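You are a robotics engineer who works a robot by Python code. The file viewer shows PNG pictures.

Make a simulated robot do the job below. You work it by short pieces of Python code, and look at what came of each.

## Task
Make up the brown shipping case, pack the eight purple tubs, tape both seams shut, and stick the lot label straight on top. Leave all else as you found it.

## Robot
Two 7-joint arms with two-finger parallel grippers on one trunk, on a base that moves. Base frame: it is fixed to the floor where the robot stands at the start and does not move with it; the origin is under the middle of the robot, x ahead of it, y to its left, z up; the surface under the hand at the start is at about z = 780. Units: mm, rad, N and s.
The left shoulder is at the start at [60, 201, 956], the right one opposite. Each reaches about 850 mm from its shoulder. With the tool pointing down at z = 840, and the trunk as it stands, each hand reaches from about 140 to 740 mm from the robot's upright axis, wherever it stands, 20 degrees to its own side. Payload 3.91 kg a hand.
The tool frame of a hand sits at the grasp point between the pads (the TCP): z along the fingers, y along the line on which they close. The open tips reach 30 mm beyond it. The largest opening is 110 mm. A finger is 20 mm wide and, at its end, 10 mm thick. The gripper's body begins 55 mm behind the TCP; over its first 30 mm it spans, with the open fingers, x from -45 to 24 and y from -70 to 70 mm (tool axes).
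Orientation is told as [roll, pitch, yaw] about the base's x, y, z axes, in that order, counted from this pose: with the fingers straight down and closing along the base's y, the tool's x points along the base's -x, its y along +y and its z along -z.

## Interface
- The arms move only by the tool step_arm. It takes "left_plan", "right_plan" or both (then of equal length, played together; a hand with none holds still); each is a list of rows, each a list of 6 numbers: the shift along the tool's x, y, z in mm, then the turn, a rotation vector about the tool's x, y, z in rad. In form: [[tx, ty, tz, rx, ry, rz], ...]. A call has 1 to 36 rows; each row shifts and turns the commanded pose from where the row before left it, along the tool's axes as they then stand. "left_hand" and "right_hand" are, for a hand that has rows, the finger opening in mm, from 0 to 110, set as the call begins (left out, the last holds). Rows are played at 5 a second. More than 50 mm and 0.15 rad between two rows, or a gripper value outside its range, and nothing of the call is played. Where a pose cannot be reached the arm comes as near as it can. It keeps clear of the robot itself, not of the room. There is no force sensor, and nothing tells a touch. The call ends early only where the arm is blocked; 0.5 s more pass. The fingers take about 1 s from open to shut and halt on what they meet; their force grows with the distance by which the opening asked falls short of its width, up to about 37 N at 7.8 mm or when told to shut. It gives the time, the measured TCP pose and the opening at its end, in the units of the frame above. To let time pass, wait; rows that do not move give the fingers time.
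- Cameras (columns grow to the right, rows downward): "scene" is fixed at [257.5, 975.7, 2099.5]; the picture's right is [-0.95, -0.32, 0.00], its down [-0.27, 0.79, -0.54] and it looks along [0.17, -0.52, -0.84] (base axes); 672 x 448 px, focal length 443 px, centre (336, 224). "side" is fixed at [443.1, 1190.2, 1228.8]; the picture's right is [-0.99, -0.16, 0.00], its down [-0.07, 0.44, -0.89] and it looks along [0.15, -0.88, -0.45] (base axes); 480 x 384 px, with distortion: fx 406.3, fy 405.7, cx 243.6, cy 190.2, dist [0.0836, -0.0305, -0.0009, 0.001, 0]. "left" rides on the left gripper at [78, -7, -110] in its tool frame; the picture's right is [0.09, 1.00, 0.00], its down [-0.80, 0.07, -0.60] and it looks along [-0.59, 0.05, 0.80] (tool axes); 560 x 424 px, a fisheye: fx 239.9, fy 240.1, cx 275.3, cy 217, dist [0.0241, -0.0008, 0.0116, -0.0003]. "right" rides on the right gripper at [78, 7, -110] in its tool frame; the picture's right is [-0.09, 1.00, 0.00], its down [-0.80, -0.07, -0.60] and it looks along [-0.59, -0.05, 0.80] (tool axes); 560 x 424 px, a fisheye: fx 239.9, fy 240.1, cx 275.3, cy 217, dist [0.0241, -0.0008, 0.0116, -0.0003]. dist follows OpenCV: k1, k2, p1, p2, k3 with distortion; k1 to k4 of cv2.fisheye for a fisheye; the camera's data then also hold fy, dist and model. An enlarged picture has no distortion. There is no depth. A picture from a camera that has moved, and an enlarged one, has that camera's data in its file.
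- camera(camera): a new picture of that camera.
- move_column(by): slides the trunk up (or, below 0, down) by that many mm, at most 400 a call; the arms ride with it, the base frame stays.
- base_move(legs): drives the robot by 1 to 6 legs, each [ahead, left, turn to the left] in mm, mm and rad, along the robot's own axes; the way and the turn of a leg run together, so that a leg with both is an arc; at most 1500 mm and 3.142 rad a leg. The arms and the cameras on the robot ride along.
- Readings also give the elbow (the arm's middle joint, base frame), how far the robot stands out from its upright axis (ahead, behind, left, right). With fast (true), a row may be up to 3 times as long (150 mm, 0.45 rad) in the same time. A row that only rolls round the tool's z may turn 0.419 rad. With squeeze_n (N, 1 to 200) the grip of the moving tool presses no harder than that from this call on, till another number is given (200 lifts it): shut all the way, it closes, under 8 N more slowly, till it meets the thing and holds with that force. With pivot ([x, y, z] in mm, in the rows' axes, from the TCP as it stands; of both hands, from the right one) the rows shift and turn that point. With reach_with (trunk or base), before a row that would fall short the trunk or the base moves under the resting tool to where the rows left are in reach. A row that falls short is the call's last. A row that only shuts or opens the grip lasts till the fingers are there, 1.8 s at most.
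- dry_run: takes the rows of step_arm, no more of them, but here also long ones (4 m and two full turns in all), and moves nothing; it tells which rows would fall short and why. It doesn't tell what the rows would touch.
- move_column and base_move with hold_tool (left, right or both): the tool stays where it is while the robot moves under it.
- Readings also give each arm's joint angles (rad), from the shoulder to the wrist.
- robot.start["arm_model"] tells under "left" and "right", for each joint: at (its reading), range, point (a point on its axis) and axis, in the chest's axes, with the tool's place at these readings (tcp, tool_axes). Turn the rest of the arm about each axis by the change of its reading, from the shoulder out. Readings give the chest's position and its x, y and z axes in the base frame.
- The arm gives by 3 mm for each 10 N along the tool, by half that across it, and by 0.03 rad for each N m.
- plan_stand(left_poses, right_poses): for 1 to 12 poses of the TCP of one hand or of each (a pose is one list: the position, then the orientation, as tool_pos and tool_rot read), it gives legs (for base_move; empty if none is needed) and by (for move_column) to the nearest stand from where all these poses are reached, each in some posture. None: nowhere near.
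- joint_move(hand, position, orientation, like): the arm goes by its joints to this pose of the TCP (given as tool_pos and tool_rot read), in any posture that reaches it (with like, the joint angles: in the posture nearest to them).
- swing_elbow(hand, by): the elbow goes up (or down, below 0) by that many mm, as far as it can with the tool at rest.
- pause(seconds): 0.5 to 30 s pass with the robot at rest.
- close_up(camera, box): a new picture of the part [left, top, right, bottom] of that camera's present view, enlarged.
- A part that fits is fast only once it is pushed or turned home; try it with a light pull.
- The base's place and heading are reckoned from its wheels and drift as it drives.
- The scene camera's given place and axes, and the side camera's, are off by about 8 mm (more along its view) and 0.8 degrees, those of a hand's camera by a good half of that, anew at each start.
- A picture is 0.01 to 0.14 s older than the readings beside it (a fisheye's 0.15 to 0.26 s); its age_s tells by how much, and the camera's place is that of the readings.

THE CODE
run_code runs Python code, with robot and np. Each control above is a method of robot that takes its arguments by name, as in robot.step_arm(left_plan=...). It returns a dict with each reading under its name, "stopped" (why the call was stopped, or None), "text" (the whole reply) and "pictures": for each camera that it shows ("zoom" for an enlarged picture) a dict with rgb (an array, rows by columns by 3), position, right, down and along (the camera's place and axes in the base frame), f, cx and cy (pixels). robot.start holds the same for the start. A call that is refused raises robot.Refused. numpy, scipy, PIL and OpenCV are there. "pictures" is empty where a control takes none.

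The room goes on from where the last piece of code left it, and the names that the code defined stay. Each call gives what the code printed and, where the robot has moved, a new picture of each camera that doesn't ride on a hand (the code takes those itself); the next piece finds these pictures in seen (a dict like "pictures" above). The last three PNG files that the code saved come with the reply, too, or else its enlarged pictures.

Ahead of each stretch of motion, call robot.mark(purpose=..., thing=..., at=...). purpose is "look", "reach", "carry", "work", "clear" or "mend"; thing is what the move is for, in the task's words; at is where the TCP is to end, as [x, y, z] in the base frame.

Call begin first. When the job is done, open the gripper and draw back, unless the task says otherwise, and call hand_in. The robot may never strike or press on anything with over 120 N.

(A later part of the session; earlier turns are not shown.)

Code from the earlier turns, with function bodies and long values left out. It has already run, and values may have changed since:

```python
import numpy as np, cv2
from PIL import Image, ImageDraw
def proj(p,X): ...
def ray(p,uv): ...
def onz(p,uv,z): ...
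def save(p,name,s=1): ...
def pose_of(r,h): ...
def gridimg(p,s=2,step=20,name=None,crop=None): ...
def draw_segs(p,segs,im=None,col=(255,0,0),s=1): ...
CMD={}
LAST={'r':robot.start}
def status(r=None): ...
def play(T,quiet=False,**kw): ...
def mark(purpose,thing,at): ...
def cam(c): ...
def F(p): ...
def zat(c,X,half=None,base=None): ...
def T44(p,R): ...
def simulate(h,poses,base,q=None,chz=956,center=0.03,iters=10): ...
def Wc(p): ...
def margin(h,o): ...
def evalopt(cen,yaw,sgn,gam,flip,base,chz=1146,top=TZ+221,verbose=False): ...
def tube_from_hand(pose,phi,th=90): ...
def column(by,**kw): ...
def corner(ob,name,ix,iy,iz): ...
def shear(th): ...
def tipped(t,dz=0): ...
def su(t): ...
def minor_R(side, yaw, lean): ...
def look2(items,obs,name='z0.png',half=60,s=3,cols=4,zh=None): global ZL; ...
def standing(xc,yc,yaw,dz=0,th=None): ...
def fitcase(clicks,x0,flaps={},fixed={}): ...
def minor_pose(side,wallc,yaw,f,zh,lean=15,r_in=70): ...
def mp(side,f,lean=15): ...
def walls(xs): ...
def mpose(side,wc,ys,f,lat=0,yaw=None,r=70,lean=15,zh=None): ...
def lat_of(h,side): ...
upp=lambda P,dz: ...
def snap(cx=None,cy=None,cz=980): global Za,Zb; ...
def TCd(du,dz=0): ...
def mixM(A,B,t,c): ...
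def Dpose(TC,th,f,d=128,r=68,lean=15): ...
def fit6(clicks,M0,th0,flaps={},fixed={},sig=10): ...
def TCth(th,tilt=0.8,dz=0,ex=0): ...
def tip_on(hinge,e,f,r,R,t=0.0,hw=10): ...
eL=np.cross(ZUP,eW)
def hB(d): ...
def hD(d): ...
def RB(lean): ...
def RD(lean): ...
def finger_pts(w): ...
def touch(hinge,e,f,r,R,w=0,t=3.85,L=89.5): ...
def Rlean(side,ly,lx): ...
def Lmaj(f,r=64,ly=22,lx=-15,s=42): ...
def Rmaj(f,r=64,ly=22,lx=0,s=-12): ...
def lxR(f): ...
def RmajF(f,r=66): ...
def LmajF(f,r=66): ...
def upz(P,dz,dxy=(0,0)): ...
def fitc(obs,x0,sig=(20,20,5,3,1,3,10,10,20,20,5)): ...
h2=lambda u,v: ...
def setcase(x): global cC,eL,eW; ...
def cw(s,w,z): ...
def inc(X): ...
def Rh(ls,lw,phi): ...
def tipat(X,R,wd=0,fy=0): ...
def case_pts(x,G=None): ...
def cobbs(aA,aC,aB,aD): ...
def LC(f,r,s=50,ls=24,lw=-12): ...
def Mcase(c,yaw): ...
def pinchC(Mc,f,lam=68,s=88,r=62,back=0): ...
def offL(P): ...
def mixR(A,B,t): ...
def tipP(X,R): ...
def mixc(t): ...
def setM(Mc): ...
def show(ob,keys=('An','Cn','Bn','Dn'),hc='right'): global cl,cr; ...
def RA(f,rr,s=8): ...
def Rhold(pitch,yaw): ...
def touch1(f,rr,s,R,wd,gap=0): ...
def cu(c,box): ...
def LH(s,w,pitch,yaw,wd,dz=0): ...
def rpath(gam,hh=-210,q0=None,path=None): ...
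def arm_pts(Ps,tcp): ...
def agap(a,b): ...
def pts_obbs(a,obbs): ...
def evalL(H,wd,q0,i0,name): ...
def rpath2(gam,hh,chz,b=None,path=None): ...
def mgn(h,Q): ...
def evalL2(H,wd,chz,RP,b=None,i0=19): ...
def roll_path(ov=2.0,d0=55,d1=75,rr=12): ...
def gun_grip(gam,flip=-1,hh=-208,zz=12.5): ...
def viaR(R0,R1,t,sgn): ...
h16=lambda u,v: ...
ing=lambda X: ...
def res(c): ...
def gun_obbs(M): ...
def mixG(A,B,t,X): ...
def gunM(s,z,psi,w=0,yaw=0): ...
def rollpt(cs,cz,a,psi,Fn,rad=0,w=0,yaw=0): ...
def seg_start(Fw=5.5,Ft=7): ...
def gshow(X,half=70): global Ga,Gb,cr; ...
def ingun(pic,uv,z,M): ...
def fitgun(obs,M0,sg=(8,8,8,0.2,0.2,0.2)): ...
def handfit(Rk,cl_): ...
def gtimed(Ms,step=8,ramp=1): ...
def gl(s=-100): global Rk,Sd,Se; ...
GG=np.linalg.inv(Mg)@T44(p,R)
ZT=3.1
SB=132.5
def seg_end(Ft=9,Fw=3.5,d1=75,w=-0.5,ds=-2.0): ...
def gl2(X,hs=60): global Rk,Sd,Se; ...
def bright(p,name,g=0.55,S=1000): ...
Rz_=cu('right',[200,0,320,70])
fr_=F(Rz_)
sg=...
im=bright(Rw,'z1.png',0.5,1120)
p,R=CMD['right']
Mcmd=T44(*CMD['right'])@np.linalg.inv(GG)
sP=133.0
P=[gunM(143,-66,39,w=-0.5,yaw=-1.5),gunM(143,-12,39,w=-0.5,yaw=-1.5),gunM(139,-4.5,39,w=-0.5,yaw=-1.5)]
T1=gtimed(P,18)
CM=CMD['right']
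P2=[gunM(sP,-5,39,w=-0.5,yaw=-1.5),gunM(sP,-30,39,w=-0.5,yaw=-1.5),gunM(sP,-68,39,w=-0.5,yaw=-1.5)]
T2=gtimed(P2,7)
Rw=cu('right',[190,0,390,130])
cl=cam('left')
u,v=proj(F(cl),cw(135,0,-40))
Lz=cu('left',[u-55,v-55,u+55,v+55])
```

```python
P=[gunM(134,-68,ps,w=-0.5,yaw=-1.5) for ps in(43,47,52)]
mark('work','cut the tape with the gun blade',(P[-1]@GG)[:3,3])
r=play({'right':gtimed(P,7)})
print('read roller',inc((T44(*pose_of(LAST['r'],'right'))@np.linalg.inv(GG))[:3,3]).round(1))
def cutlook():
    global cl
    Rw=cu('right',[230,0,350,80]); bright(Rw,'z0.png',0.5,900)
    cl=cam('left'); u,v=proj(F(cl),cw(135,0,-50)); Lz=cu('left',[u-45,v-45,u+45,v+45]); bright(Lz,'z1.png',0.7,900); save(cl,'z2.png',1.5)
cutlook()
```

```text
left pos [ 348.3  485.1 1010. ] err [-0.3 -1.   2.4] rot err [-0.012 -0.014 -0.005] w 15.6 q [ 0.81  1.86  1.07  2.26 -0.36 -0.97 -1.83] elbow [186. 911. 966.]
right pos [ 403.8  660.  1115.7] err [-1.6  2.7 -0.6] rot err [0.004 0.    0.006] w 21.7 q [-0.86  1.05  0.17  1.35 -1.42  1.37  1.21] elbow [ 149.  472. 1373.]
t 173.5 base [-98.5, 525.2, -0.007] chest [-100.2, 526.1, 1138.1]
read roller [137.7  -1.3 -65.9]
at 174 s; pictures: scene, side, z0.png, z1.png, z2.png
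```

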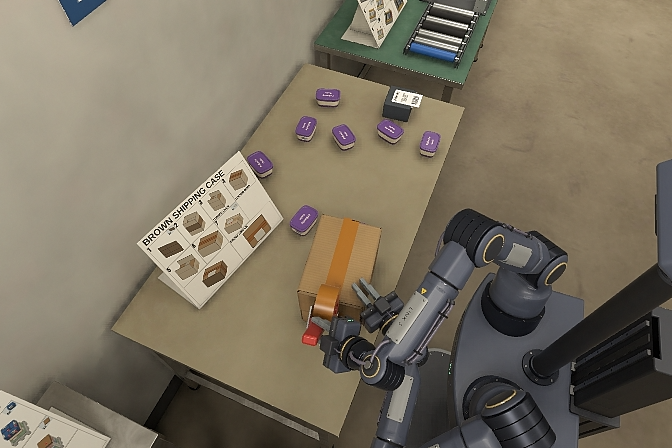

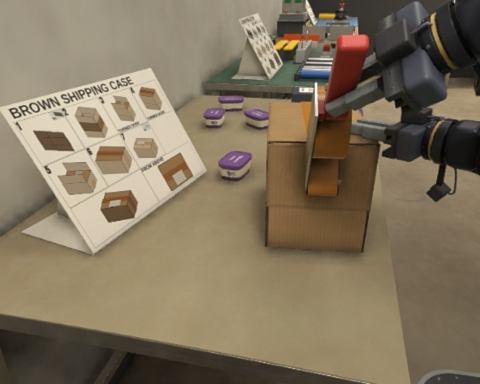

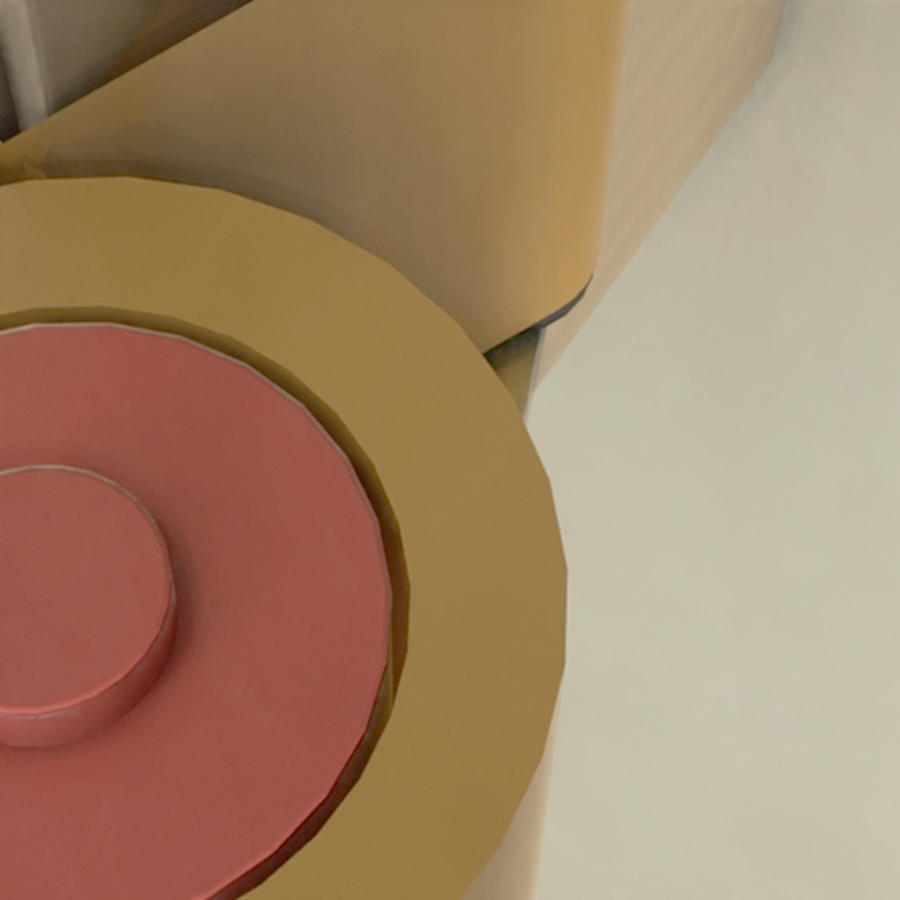

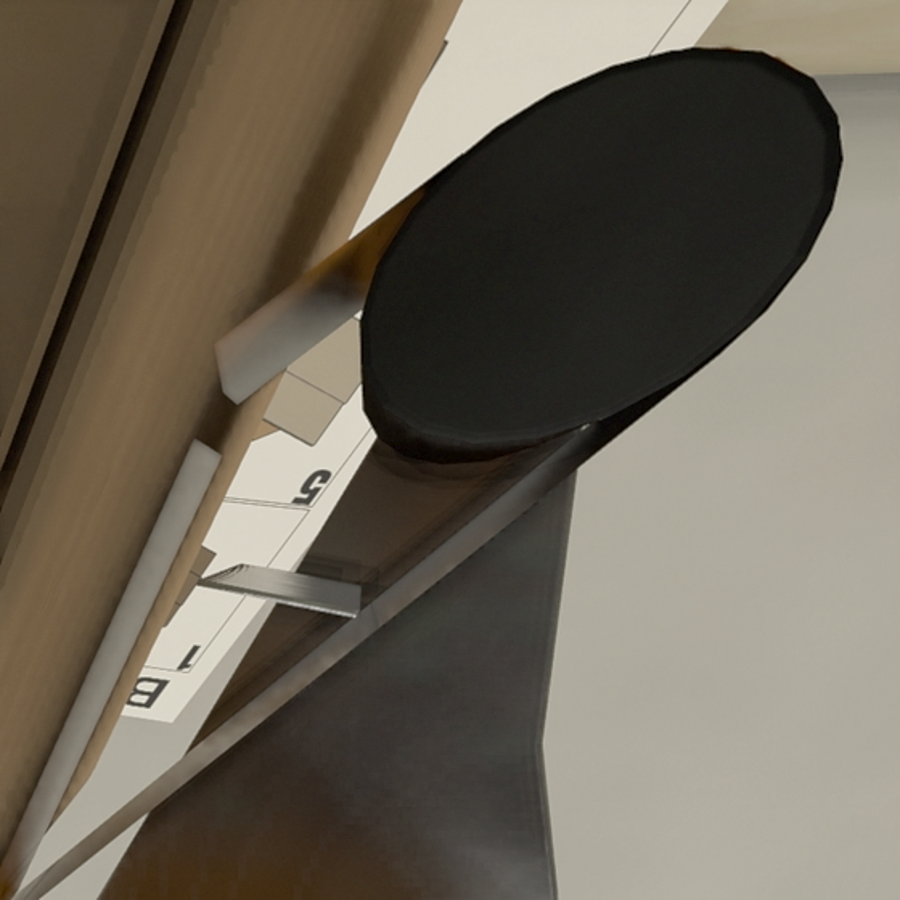

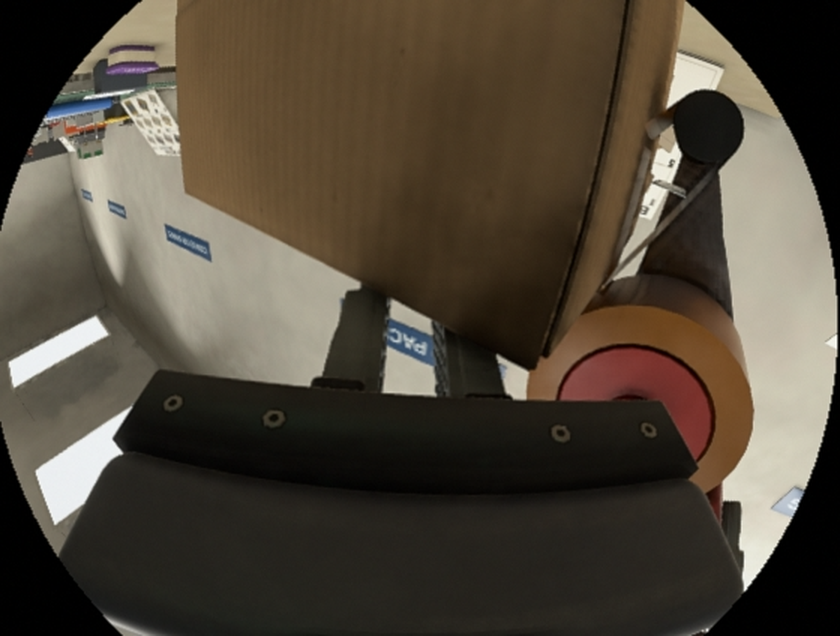

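```python
import inspect
t=open('/workdir/helpers.py').read()
i=t.find('def zat(')
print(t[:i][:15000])
cutlook()
```

```text
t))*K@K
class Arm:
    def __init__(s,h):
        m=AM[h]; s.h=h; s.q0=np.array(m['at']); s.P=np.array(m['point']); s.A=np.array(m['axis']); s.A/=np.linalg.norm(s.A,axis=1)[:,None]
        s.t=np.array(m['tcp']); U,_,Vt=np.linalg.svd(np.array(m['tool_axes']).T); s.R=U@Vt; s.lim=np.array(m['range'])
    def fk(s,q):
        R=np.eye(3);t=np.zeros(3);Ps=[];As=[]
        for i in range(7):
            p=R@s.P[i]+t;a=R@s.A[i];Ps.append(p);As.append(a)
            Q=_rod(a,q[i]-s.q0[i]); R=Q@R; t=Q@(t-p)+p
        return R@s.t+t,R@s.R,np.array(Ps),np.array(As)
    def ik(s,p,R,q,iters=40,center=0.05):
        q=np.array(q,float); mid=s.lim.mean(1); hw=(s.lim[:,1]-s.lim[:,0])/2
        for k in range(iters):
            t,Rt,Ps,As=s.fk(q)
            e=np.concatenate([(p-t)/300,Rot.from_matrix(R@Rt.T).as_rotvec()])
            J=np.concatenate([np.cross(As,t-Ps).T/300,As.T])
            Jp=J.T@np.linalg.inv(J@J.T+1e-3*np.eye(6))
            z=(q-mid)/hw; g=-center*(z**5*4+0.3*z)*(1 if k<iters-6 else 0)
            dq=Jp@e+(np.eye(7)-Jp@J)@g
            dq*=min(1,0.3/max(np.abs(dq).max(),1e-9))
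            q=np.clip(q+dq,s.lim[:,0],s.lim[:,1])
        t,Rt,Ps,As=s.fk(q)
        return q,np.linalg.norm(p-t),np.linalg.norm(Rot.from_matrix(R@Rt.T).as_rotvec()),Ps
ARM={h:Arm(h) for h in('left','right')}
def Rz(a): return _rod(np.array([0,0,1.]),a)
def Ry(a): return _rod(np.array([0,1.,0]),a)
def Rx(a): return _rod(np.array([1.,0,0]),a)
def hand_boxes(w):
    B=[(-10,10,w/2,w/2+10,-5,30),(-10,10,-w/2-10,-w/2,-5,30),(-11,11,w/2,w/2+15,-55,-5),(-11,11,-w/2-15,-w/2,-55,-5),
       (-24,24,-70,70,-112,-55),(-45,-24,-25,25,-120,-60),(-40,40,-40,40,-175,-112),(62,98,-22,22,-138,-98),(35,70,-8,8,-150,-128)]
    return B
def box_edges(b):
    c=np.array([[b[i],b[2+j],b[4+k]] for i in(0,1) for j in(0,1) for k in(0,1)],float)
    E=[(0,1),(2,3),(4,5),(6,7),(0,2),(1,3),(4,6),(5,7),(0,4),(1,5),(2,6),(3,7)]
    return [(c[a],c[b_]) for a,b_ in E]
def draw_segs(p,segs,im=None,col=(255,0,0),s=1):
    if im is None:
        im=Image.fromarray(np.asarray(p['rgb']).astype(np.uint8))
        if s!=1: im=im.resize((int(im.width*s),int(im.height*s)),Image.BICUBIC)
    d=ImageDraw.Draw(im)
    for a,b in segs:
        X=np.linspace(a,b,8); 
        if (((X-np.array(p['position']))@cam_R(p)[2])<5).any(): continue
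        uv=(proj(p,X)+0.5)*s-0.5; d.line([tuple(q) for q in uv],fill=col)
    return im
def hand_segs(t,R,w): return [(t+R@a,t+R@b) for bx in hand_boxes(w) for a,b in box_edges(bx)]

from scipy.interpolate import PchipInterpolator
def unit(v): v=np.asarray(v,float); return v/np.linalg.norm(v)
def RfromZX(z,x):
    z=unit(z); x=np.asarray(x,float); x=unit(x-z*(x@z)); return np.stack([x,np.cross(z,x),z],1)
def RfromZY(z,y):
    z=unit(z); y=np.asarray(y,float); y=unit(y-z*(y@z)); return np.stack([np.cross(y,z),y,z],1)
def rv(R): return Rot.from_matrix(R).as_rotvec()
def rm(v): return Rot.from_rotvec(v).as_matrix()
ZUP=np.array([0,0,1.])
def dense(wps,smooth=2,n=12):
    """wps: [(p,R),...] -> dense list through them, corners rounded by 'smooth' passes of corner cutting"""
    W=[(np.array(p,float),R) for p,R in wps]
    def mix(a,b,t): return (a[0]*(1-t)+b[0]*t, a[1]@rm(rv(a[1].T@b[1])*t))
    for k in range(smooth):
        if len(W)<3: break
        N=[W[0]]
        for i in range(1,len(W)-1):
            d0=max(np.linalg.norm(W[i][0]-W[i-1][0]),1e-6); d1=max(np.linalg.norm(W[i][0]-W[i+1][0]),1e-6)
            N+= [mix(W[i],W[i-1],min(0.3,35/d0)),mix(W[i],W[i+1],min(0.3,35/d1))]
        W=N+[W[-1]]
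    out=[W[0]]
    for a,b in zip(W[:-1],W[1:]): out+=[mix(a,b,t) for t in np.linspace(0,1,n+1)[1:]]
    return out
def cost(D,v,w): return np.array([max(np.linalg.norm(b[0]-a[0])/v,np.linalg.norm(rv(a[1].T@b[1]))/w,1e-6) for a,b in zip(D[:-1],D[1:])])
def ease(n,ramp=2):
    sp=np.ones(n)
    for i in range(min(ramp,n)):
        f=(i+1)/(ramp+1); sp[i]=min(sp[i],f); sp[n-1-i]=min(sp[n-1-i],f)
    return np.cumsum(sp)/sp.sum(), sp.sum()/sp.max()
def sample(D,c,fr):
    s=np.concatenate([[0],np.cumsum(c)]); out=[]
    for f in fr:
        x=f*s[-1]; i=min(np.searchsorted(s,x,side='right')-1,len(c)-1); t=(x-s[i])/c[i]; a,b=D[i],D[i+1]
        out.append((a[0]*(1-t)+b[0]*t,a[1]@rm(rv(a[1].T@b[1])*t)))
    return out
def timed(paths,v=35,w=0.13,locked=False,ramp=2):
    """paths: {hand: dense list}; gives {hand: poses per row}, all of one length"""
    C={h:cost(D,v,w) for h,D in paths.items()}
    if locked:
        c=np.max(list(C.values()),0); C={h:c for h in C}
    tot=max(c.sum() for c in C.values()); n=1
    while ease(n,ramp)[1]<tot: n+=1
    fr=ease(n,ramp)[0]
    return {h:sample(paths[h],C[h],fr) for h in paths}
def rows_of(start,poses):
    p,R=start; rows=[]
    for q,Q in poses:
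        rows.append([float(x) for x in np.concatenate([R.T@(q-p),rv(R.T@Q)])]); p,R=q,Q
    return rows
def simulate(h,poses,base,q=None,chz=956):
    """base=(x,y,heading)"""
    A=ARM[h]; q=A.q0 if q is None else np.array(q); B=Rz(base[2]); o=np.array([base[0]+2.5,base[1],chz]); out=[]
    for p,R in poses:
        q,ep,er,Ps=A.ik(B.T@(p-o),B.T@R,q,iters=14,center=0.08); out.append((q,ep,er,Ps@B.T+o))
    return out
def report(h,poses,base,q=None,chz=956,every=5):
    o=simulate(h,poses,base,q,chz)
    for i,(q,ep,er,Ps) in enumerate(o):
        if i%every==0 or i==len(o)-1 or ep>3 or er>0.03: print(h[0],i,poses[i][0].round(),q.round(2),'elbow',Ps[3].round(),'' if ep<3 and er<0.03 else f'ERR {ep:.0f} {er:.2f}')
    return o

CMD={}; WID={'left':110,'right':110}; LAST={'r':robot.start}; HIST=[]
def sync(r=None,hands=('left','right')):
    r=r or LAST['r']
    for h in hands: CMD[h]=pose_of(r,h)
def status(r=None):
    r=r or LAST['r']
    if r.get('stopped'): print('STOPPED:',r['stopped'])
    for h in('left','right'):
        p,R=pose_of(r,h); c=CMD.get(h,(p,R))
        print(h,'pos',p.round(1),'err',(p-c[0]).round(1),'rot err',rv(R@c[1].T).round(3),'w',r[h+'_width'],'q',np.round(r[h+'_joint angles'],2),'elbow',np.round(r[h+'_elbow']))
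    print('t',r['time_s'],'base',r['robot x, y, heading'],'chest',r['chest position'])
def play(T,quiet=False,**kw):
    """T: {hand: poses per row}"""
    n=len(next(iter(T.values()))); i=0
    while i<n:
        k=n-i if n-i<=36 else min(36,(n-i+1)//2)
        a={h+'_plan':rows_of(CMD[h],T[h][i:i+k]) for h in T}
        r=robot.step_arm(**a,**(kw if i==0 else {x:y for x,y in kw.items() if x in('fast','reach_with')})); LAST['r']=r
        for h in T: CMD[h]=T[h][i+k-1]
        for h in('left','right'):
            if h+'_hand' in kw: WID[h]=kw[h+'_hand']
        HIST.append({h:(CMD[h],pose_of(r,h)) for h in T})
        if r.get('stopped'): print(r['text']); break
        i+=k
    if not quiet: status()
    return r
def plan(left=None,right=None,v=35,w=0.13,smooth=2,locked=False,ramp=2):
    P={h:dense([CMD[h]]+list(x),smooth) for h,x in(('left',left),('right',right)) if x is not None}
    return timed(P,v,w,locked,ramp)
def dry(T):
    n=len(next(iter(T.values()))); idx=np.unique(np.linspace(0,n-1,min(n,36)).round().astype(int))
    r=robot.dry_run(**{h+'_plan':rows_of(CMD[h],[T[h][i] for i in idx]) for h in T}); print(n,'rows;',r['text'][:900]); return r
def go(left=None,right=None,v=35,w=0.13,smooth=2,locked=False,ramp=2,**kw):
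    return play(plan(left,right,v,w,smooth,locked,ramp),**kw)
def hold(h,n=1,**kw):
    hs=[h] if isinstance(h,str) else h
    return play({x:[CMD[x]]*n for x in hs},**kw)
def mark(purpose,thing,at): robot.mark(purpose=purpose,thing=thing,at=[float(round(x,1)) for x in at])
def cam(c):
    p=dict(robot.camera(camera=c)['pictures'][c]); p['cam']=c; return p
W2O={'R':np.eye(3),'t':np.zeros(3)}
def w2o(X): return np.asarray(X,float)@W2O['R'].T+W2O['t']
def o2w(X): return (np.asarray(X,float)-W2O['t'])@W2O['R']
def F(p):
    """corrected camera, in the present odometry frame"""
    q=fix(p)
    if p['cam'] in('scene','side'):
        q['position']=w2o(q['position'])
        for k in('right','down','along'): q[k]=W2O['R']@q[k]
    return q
at 174 s; pictures: z0.png, z1.png, z2.png
```

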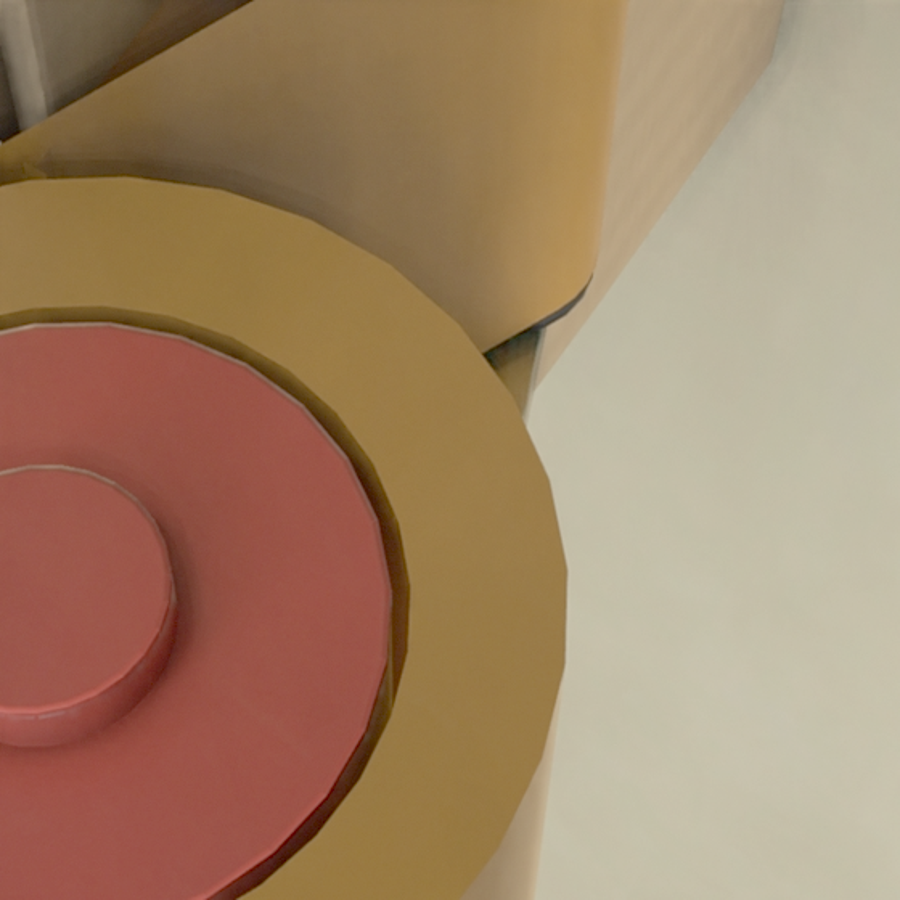

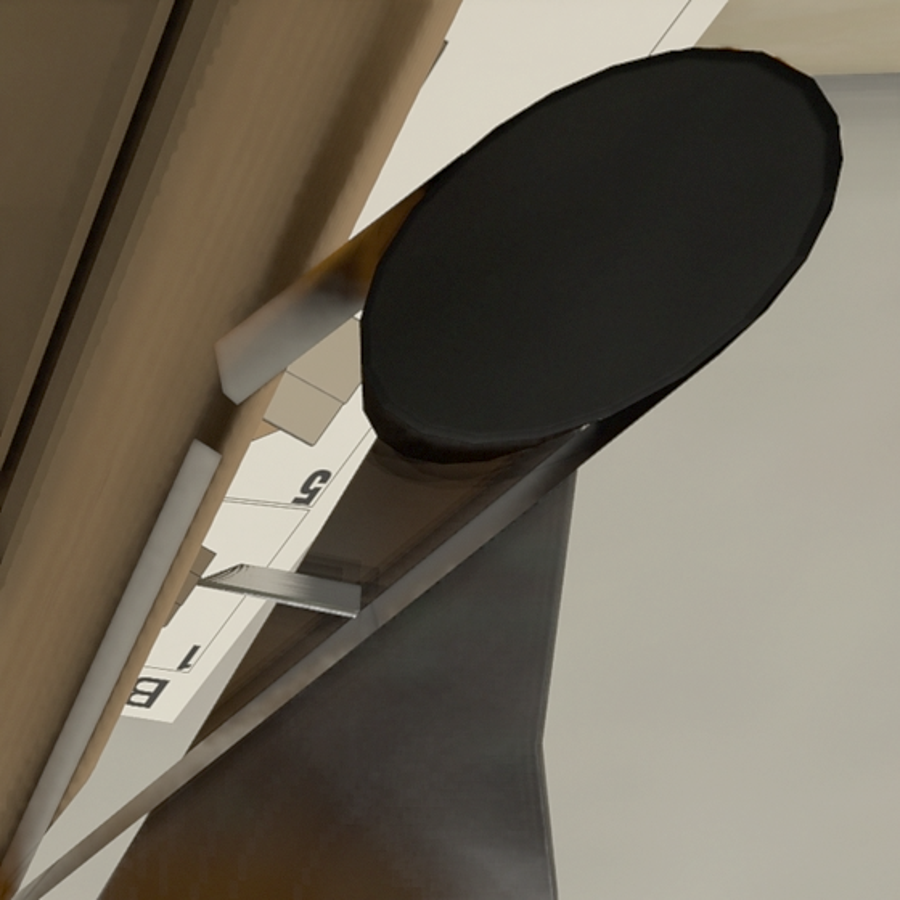

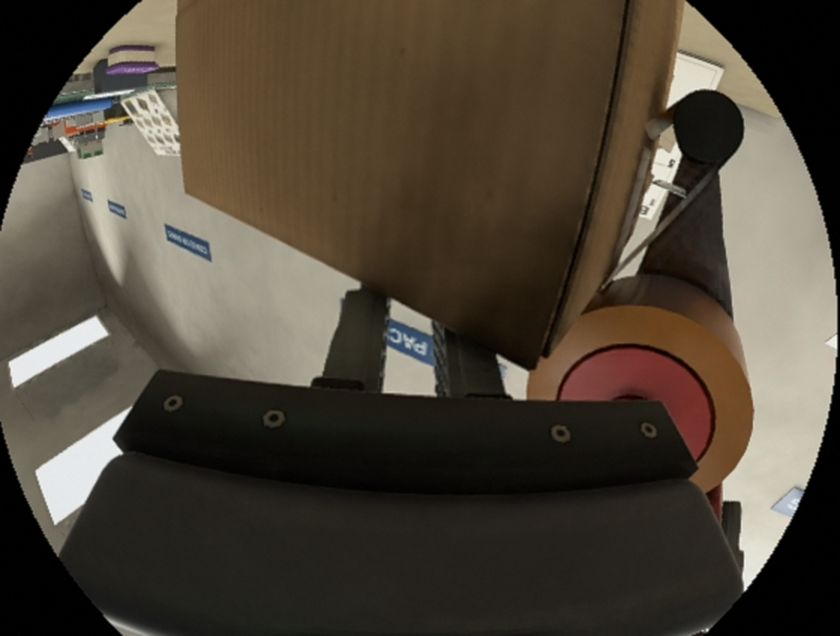

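```python
r=LAST['r']; status()
Mg=T44(*pose_of(r,'right'))@np.linalg.inv(GG)
print('roller',inc(Mg[:3,3]).round(1),'psi',np.degrees(np.arctan2(-Mg[2,0],-Mg[:3,0]@eL)), 'hub',Mg[:3,2].round(3))
def circ(M,h,g,z,rad,n=32):
    a=np.linspace(0,2*np.pi,n+1); P=np.stack([h+rad*np.cos(a),g+rad*np.sin(a),np.full(n+1,z)],1)@M[:3,:3].T+M[:3,3]
    return list(zip(P[:-1],P[1:]))
def gun_segs(M):
    S=circ(M,0,0,26,12)+circ(M,0,0,-26,12)+circ(M,-104.5,61,24,53.5)+circ(M,-104.5,61,-24,53.5)
    f=lambda *v:(M@np.array([*v,1.]))[:3]
    return S+[(f(-11.5,26,-26),f(-11.5,26,26))]
def case_segs():
    S=[]
    for s in(-SB,SB):
        S+=[(cw(s,-92,ZT),cw(s,92,ZT)),(cw(s,-92,ZT),cw(s,-92,ZT-127)),(cw(s,92,ZT),cw(s,92,ZT-127))]
    for w in(-92,0,92): S+=[(cw(-SB,w,ZT),cw(SB,w,ZT))]
    return S
cl=cam('left'); Sd=zat('scene',cw(40,0,20),half=80); Se=zat('side',cw(100,0,0),half=90)
for p,n,s in((cl,'z0.png',2),(Sd,'z1.png',1.5),(Se,'z2.png',2)):
    im=draw_segs(F(p),gun_segs(Mg),s=s); draw_segs(F(p),case_segs(),im=im,col=(0,255,0),s=s).save(n)
print(cC,eL,SB,ZT, Sd['rgb'].shape)
```

```text
left pos [ 348.3  485.1 1010. ] err [-0.3 -1.   2.4] rot err [-0.012 -0.014 -0.005] w 15.6 q [ 0.81  1.86  1.07  2.26 -0.36 -0.97 -1.83] elbow [186. 911. 966.]
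right pos [ 403.8  660.  1115.7] err [-1.6  2.7 -0.6] rot err [0.004 0.    0.006] w 21.7 q [-0.86  1.05  0.17  1.35 -1.42  1.37  1.21] elbow [ 149.  472. 1373.]
t 173.5 base [-98.5, 525.2, -0.007] chest [-100.2, 526.1, 1138.1]
roller [137.7  -1.3 -65.9] psi 52.23998111115703 hub [-0.996 -0.084  0.   ]
[437.257 418.687 994.   ] [-0.105  0.995  0.   ] 132.5 3.1 (448, 672, 3)
at 174 s; pictures: z0.png, z1.png, z2.png
```

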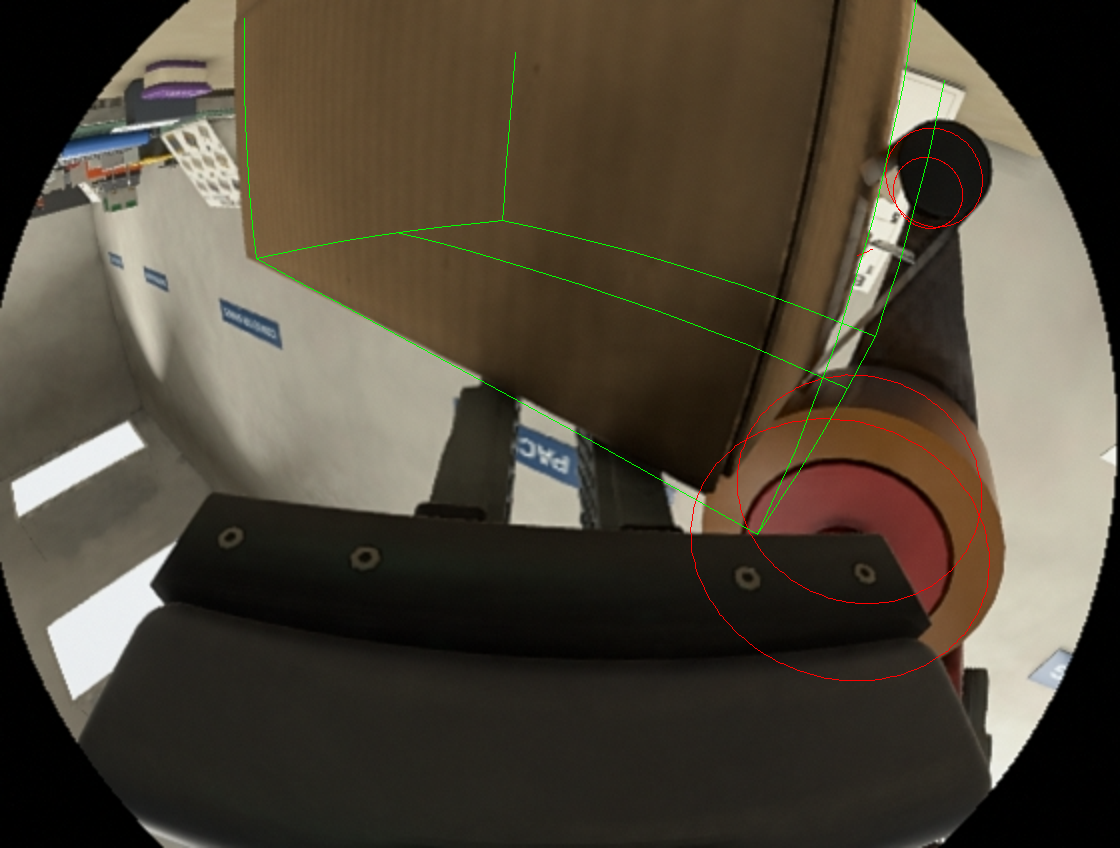

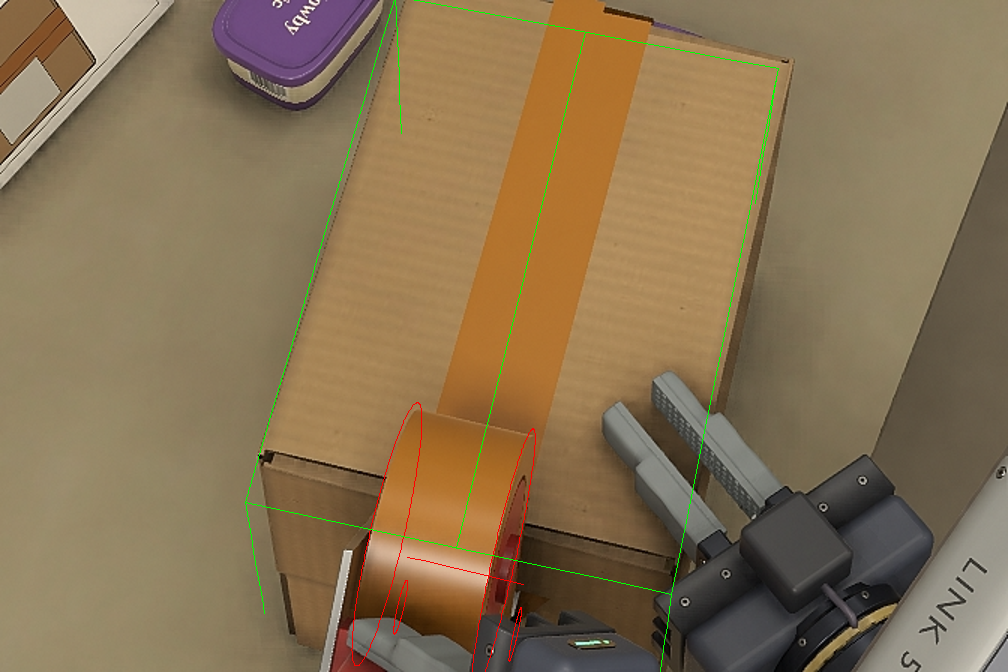

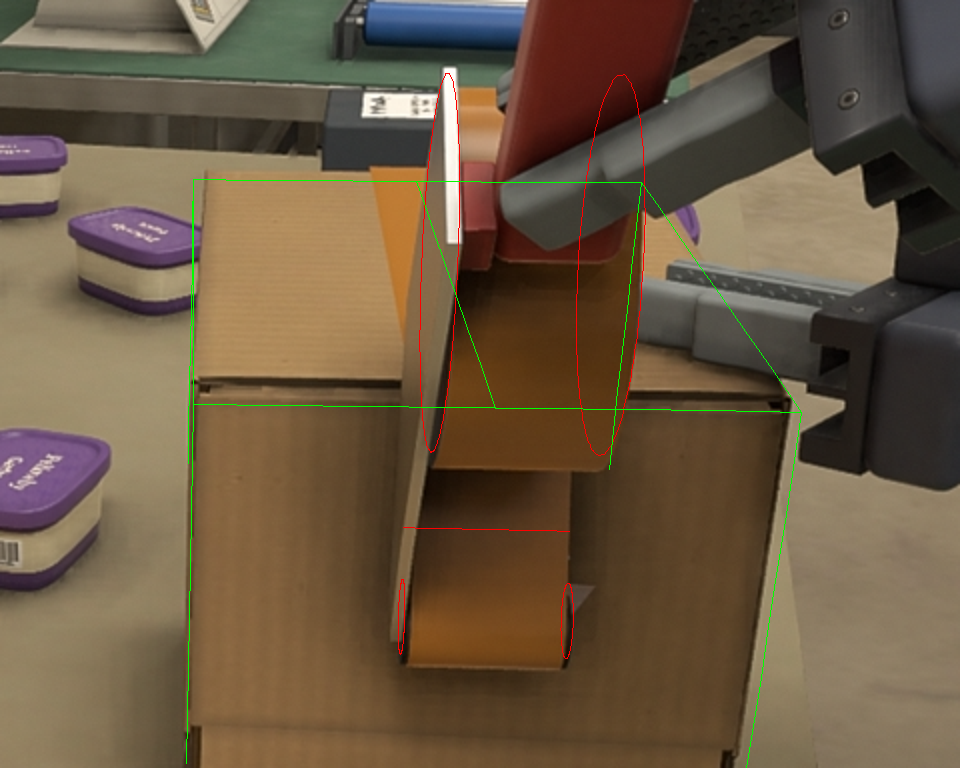

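```python
def T2(*obs):
    A=np.zeros((3,3));b=np.zeros(3);R_=[]
    for p,uv in obs:
        o,d=ray(F(p),uv); P=np.eye(3)-np.outer(d,d); A+=P; b+=P@o; R_.append((P,o))
    X=np.linalg.solve(A,b); return X,[round(float(np.linalg.norm(P@(X-o))),1) for P,o in R_]
u=lambda x,y,s:((x+0.5)/s-0.5,(y+0.5)/s-0.5)
for n,obs in(('LF',[(Sd,u(262,452,1.5)),(Se,u(199,380,2))]),('LN',[(Sd,u(680,560,1.5)),(Se,u(790,398,2)),(cl,u(722,478,2))]),('RN',[(Sd,u(794,60,1.5)),(cl,u(247,257,2))])):
    X,e=T2(*obs); print(n,X.round(1),inc(X).round(1),e)
print(inc(onz(F(Se),u(206,172,2),997)).round(1), inc(onz(F(Sd),u(794,60,1.5),997)).round(1))
Sd2=zat('scene',cw(0,0,-50),half=110); Se2=zat('side',cw(100,0,-100),half=120)
gridimg(Sd2,1.6,20,'z0.png'); gridimg(Se2,2,20,'z1.png')
Lz=cu('left',[340,40,520,300]); Lz['cam']='left'
im=draw_segs(F(Lz),gun_segs(Mg),s=2); im.save('z2.png'); print(Lz['rgb'].shape)
```

```text
LF [516.3 535.7 996.4] [108.1  90.9   2.4] [0.5, 0.5]
LN [334.4 527.5 995. ] [118.9 -91.    1. ] [3.1, 1.8, 4.4]
RN [355.3 270.3 996.5] [-139.   -97.     2.5] [1.4, 1.4]
[-145.6   86.9    3. ] [-139.1  -98.4    3. ]
(560, 560, 3)
at 174 s; pictures: z0.png, z1.png, z2.png
```

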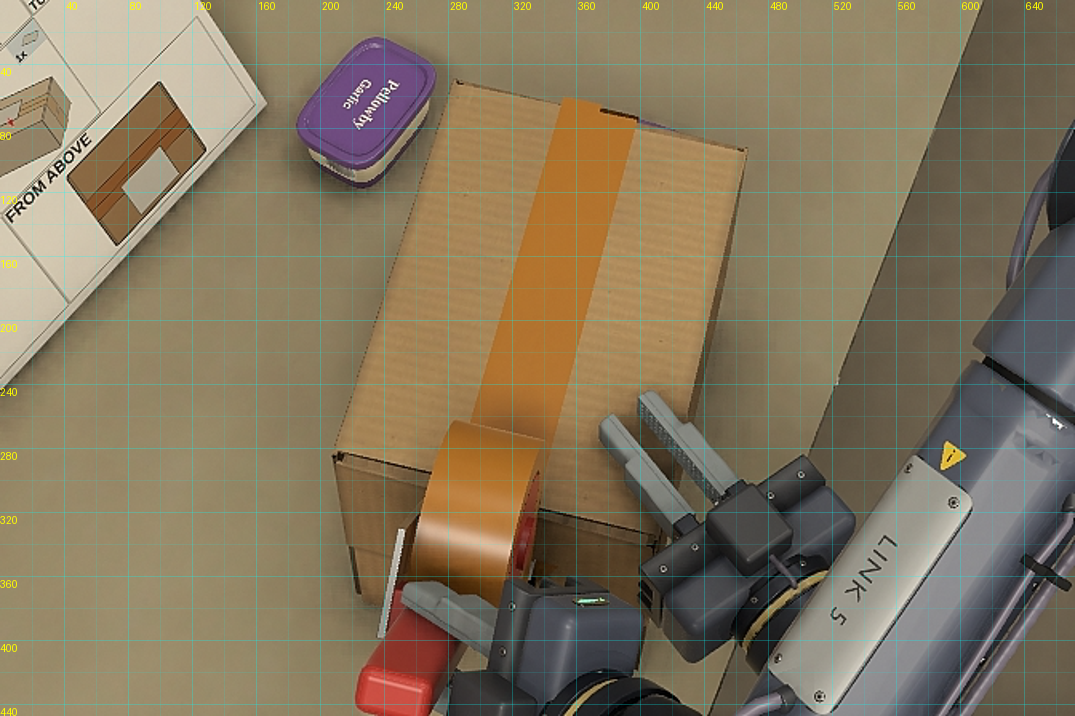

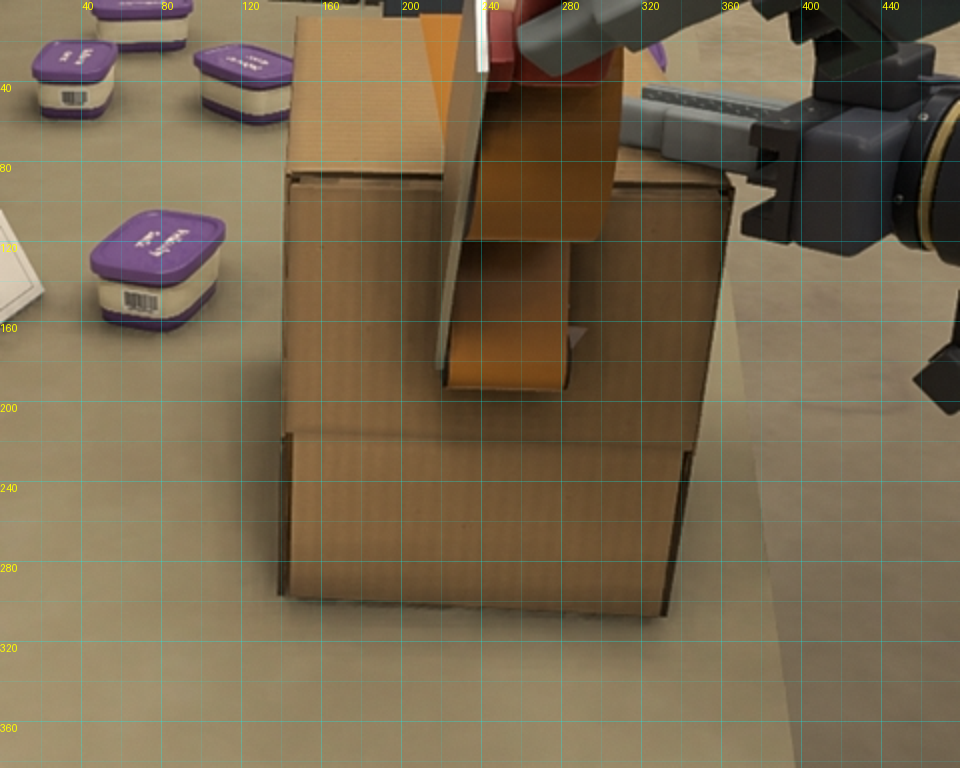

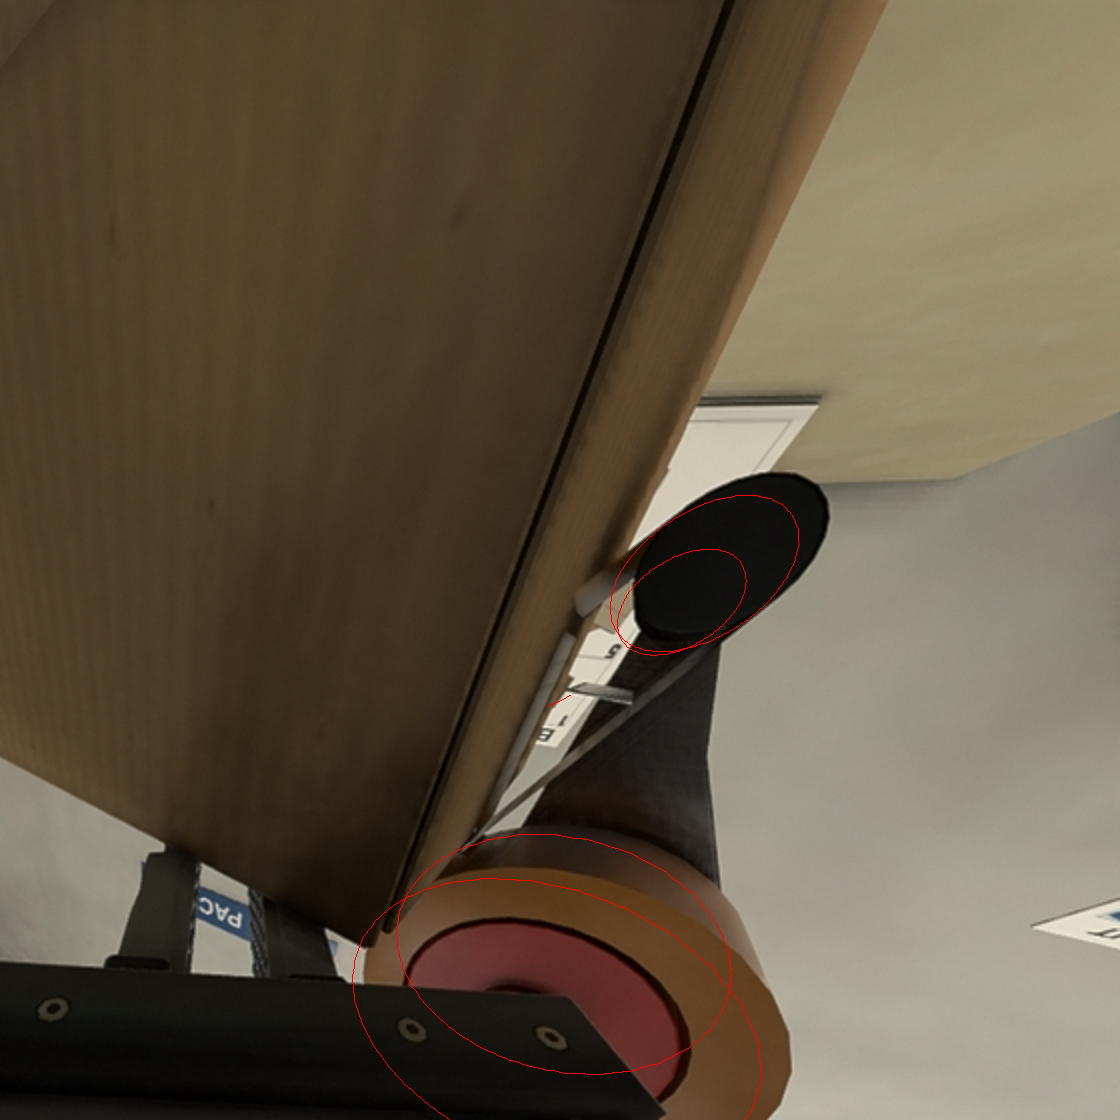

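```python
import cv2
def planeimg(ps,fn,ur,vr,sc=6,step=10,name='z0.png',gam=0.7):
    """fn(u,v)->3D; image with u to the right, v up"""
    U,V=np.meshgrid(np.arange(ur[0],ur[1],1/sc),np.arange(vr[1],vr[0],-1/sc))
    o=fn(0,0); a=fn(1,0)-o; b=fn(0,1)-o; X=o+U[...,None]*a+V[...,None]*b
    out=np.zeros(U.shape+(3,),np.uint8)
    for p in ps:
        uv=proj(F(p),X.reshape(-1,3)).reshape(U.shape+(2,)).astype(np.float32); H,W=p['rgb'].shape[:2]
        ok=(uv[...,0]>1)&(uv[...,0]<W-2)&(uv[...,1]>1)&(uv[...,1]<H-2)
        im=cv2.remap(np.asarray(p['rgb']).astype(np.uint8),uv[...,0],uv[...,1],cv2.INTER_CUBIC); out[ok]=im[ok]
    im=Image.fromarray((255*(out/255.)**gam).astype(np.uint8)); d=ImageDraw.Draw(im,'RGBA')
    for x in np.arange(np.ceil(ur[0]/step)*step,ur[1],step):
        d.line([((x-ur[0])*sc,0),((x-ur[0])*sc,im.height)],fill=(0,255,255,60)); d.text(((x-ur[0])*sc+2,2),str(int(x)),fill=(255,255,0))
    for y in np.arange(np.ceil(vr[0]/step)*step,vr[1],step):
        d.line([(0,(vr[1]-y)*sc),(im.width,(vr[1]-y)*sc)],fill=(0,255,255,60)); d.text((2,(vr[1]-y)*sc+2),str(int(y)),fill=(255,255,0))
    if name: im.save(name)
    return im
def sidelook(w=-26,ur=(70,220),vr=(-110,70)):
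    c=cam('left'); ps=[c]
    for X in(cw(135,w,0),cw(130,w,-60)):
        uu,vv=proj(F(c),X); z=cu('left',[uu-50,vv-50,uu+50,vv+50]); z['cam']='left'; ps.append(z)
    return planeimg(ps,lambda s,z:cw(s,w,ZT+z),ur,vr,6,10,'z0.png')
sidelook()
print(inc(F(cl)['position']))
```

```text
[ 139.228 -161.554  -51.359]
at 174 s; pictures: z0.png
```

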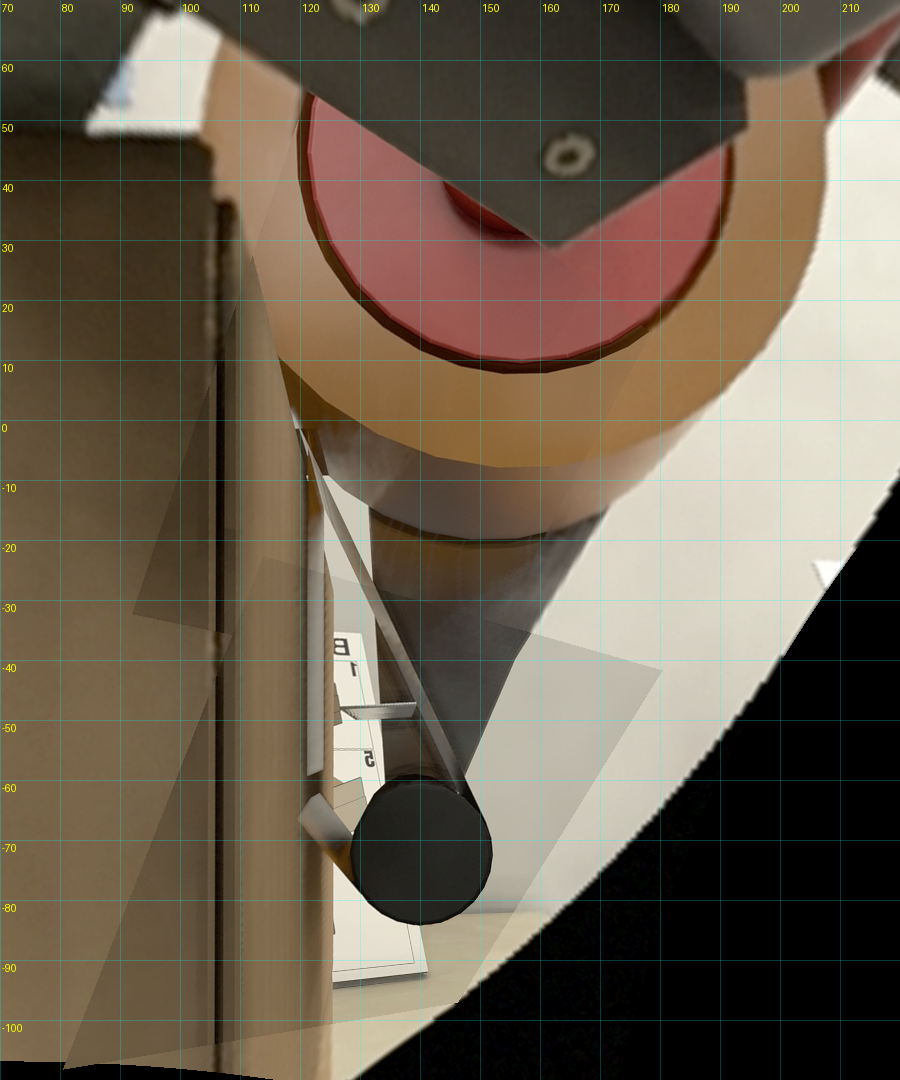

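```python
OFFG=np.array([6.,-4.])
def bladeM(sb,zr,psi,w=-0.5,yaw=-3):
    a=np.radians(psi); sr=sb+26*np.sin(a)-11.5*np.cos(a)
    return gunM(sr-OFFG[0],zr-OFFG[1],psi,w,yaw)
Ms=[bladeM(125,-56,54,yaw=-2.5),bladeM(121,-52,56),bladeM(116,-52,56)]
T={'right':gtimed(Ms,step=6)}; print(len(T['right']))
o=simulate('right',T['right'],LAST['r']['robot x, y, heading'],LAST['r']['right_joint angles'],LAST['r']['chest position'][2]) 
print(o[-1][0].round(2),o[-1][1:3])
mark('work','tape gun: cut the tape',T['right'][-1][0])
play(T); sidelook()
```

```text
6
[-0.92  0.95  0.02  1.38 -1.29  1.27  1.18] (np.float64(1.6140428288623166e-13), np.float64(3.1113767387842077e-16))
left pos [ 348.3  485.3 1010. ] err [-0.3 -0.8  2.4] rot err [-0.012 -0.014 -0.003] w 15.6 q [ 0.81  1.86  1.08  2.26 -0.35 -0.98 -1.83] elbow [186. 911. 967.]
right pos [ 408.1  638.3 1141.4] err [-1.7  2.7 -1.8] rot err [0.021 0.004 0.002] w 21.7 q [-0.81  0.95  0.22  1.39 -1.4   1.35  1.22] elbow [ 150.  439. 1392.]
t 175.2 base [-98.5, 525.2, -0.007] chest [-99.4, 526.5, 1136.6]
at 175 s; pictures: scene, side, z0.png
```

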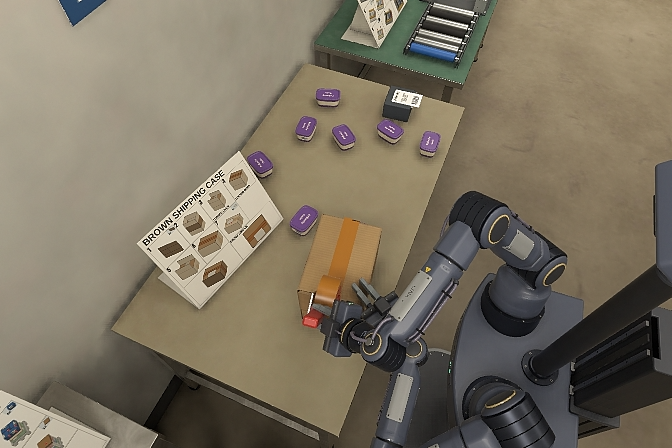

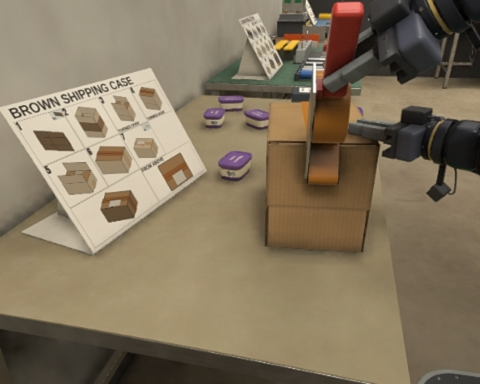

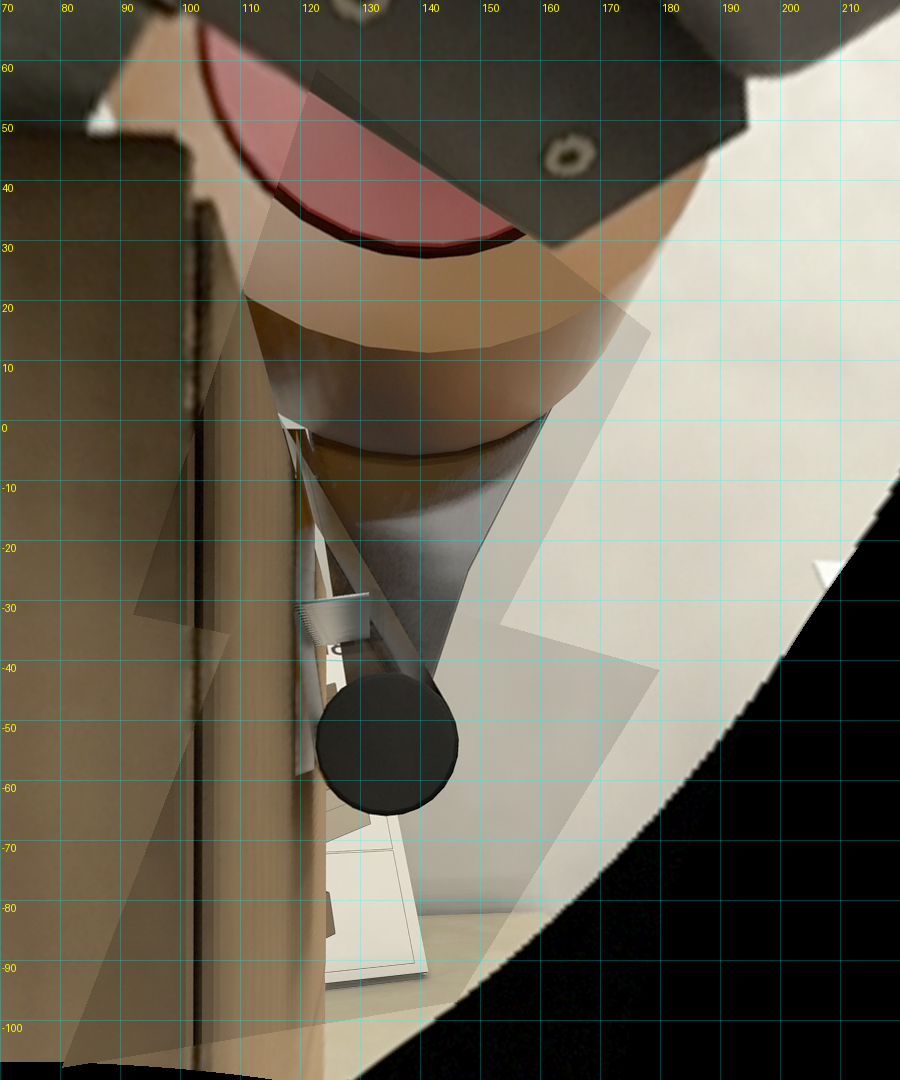

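```python
c=cam('left'); uu,vv=proj(F(c),cw(127,-26,-42)); z=cu('left',[uu-36,vv-36,uu+36,vv+36]); bright(z,'z0.png',0.7,900)
Se=zat('side',cw(130,0,-50),half=45); bright(Se,'z1.png',0.8,900)
```

```text
at 175 s; pictures: z0.png, z1.png
```

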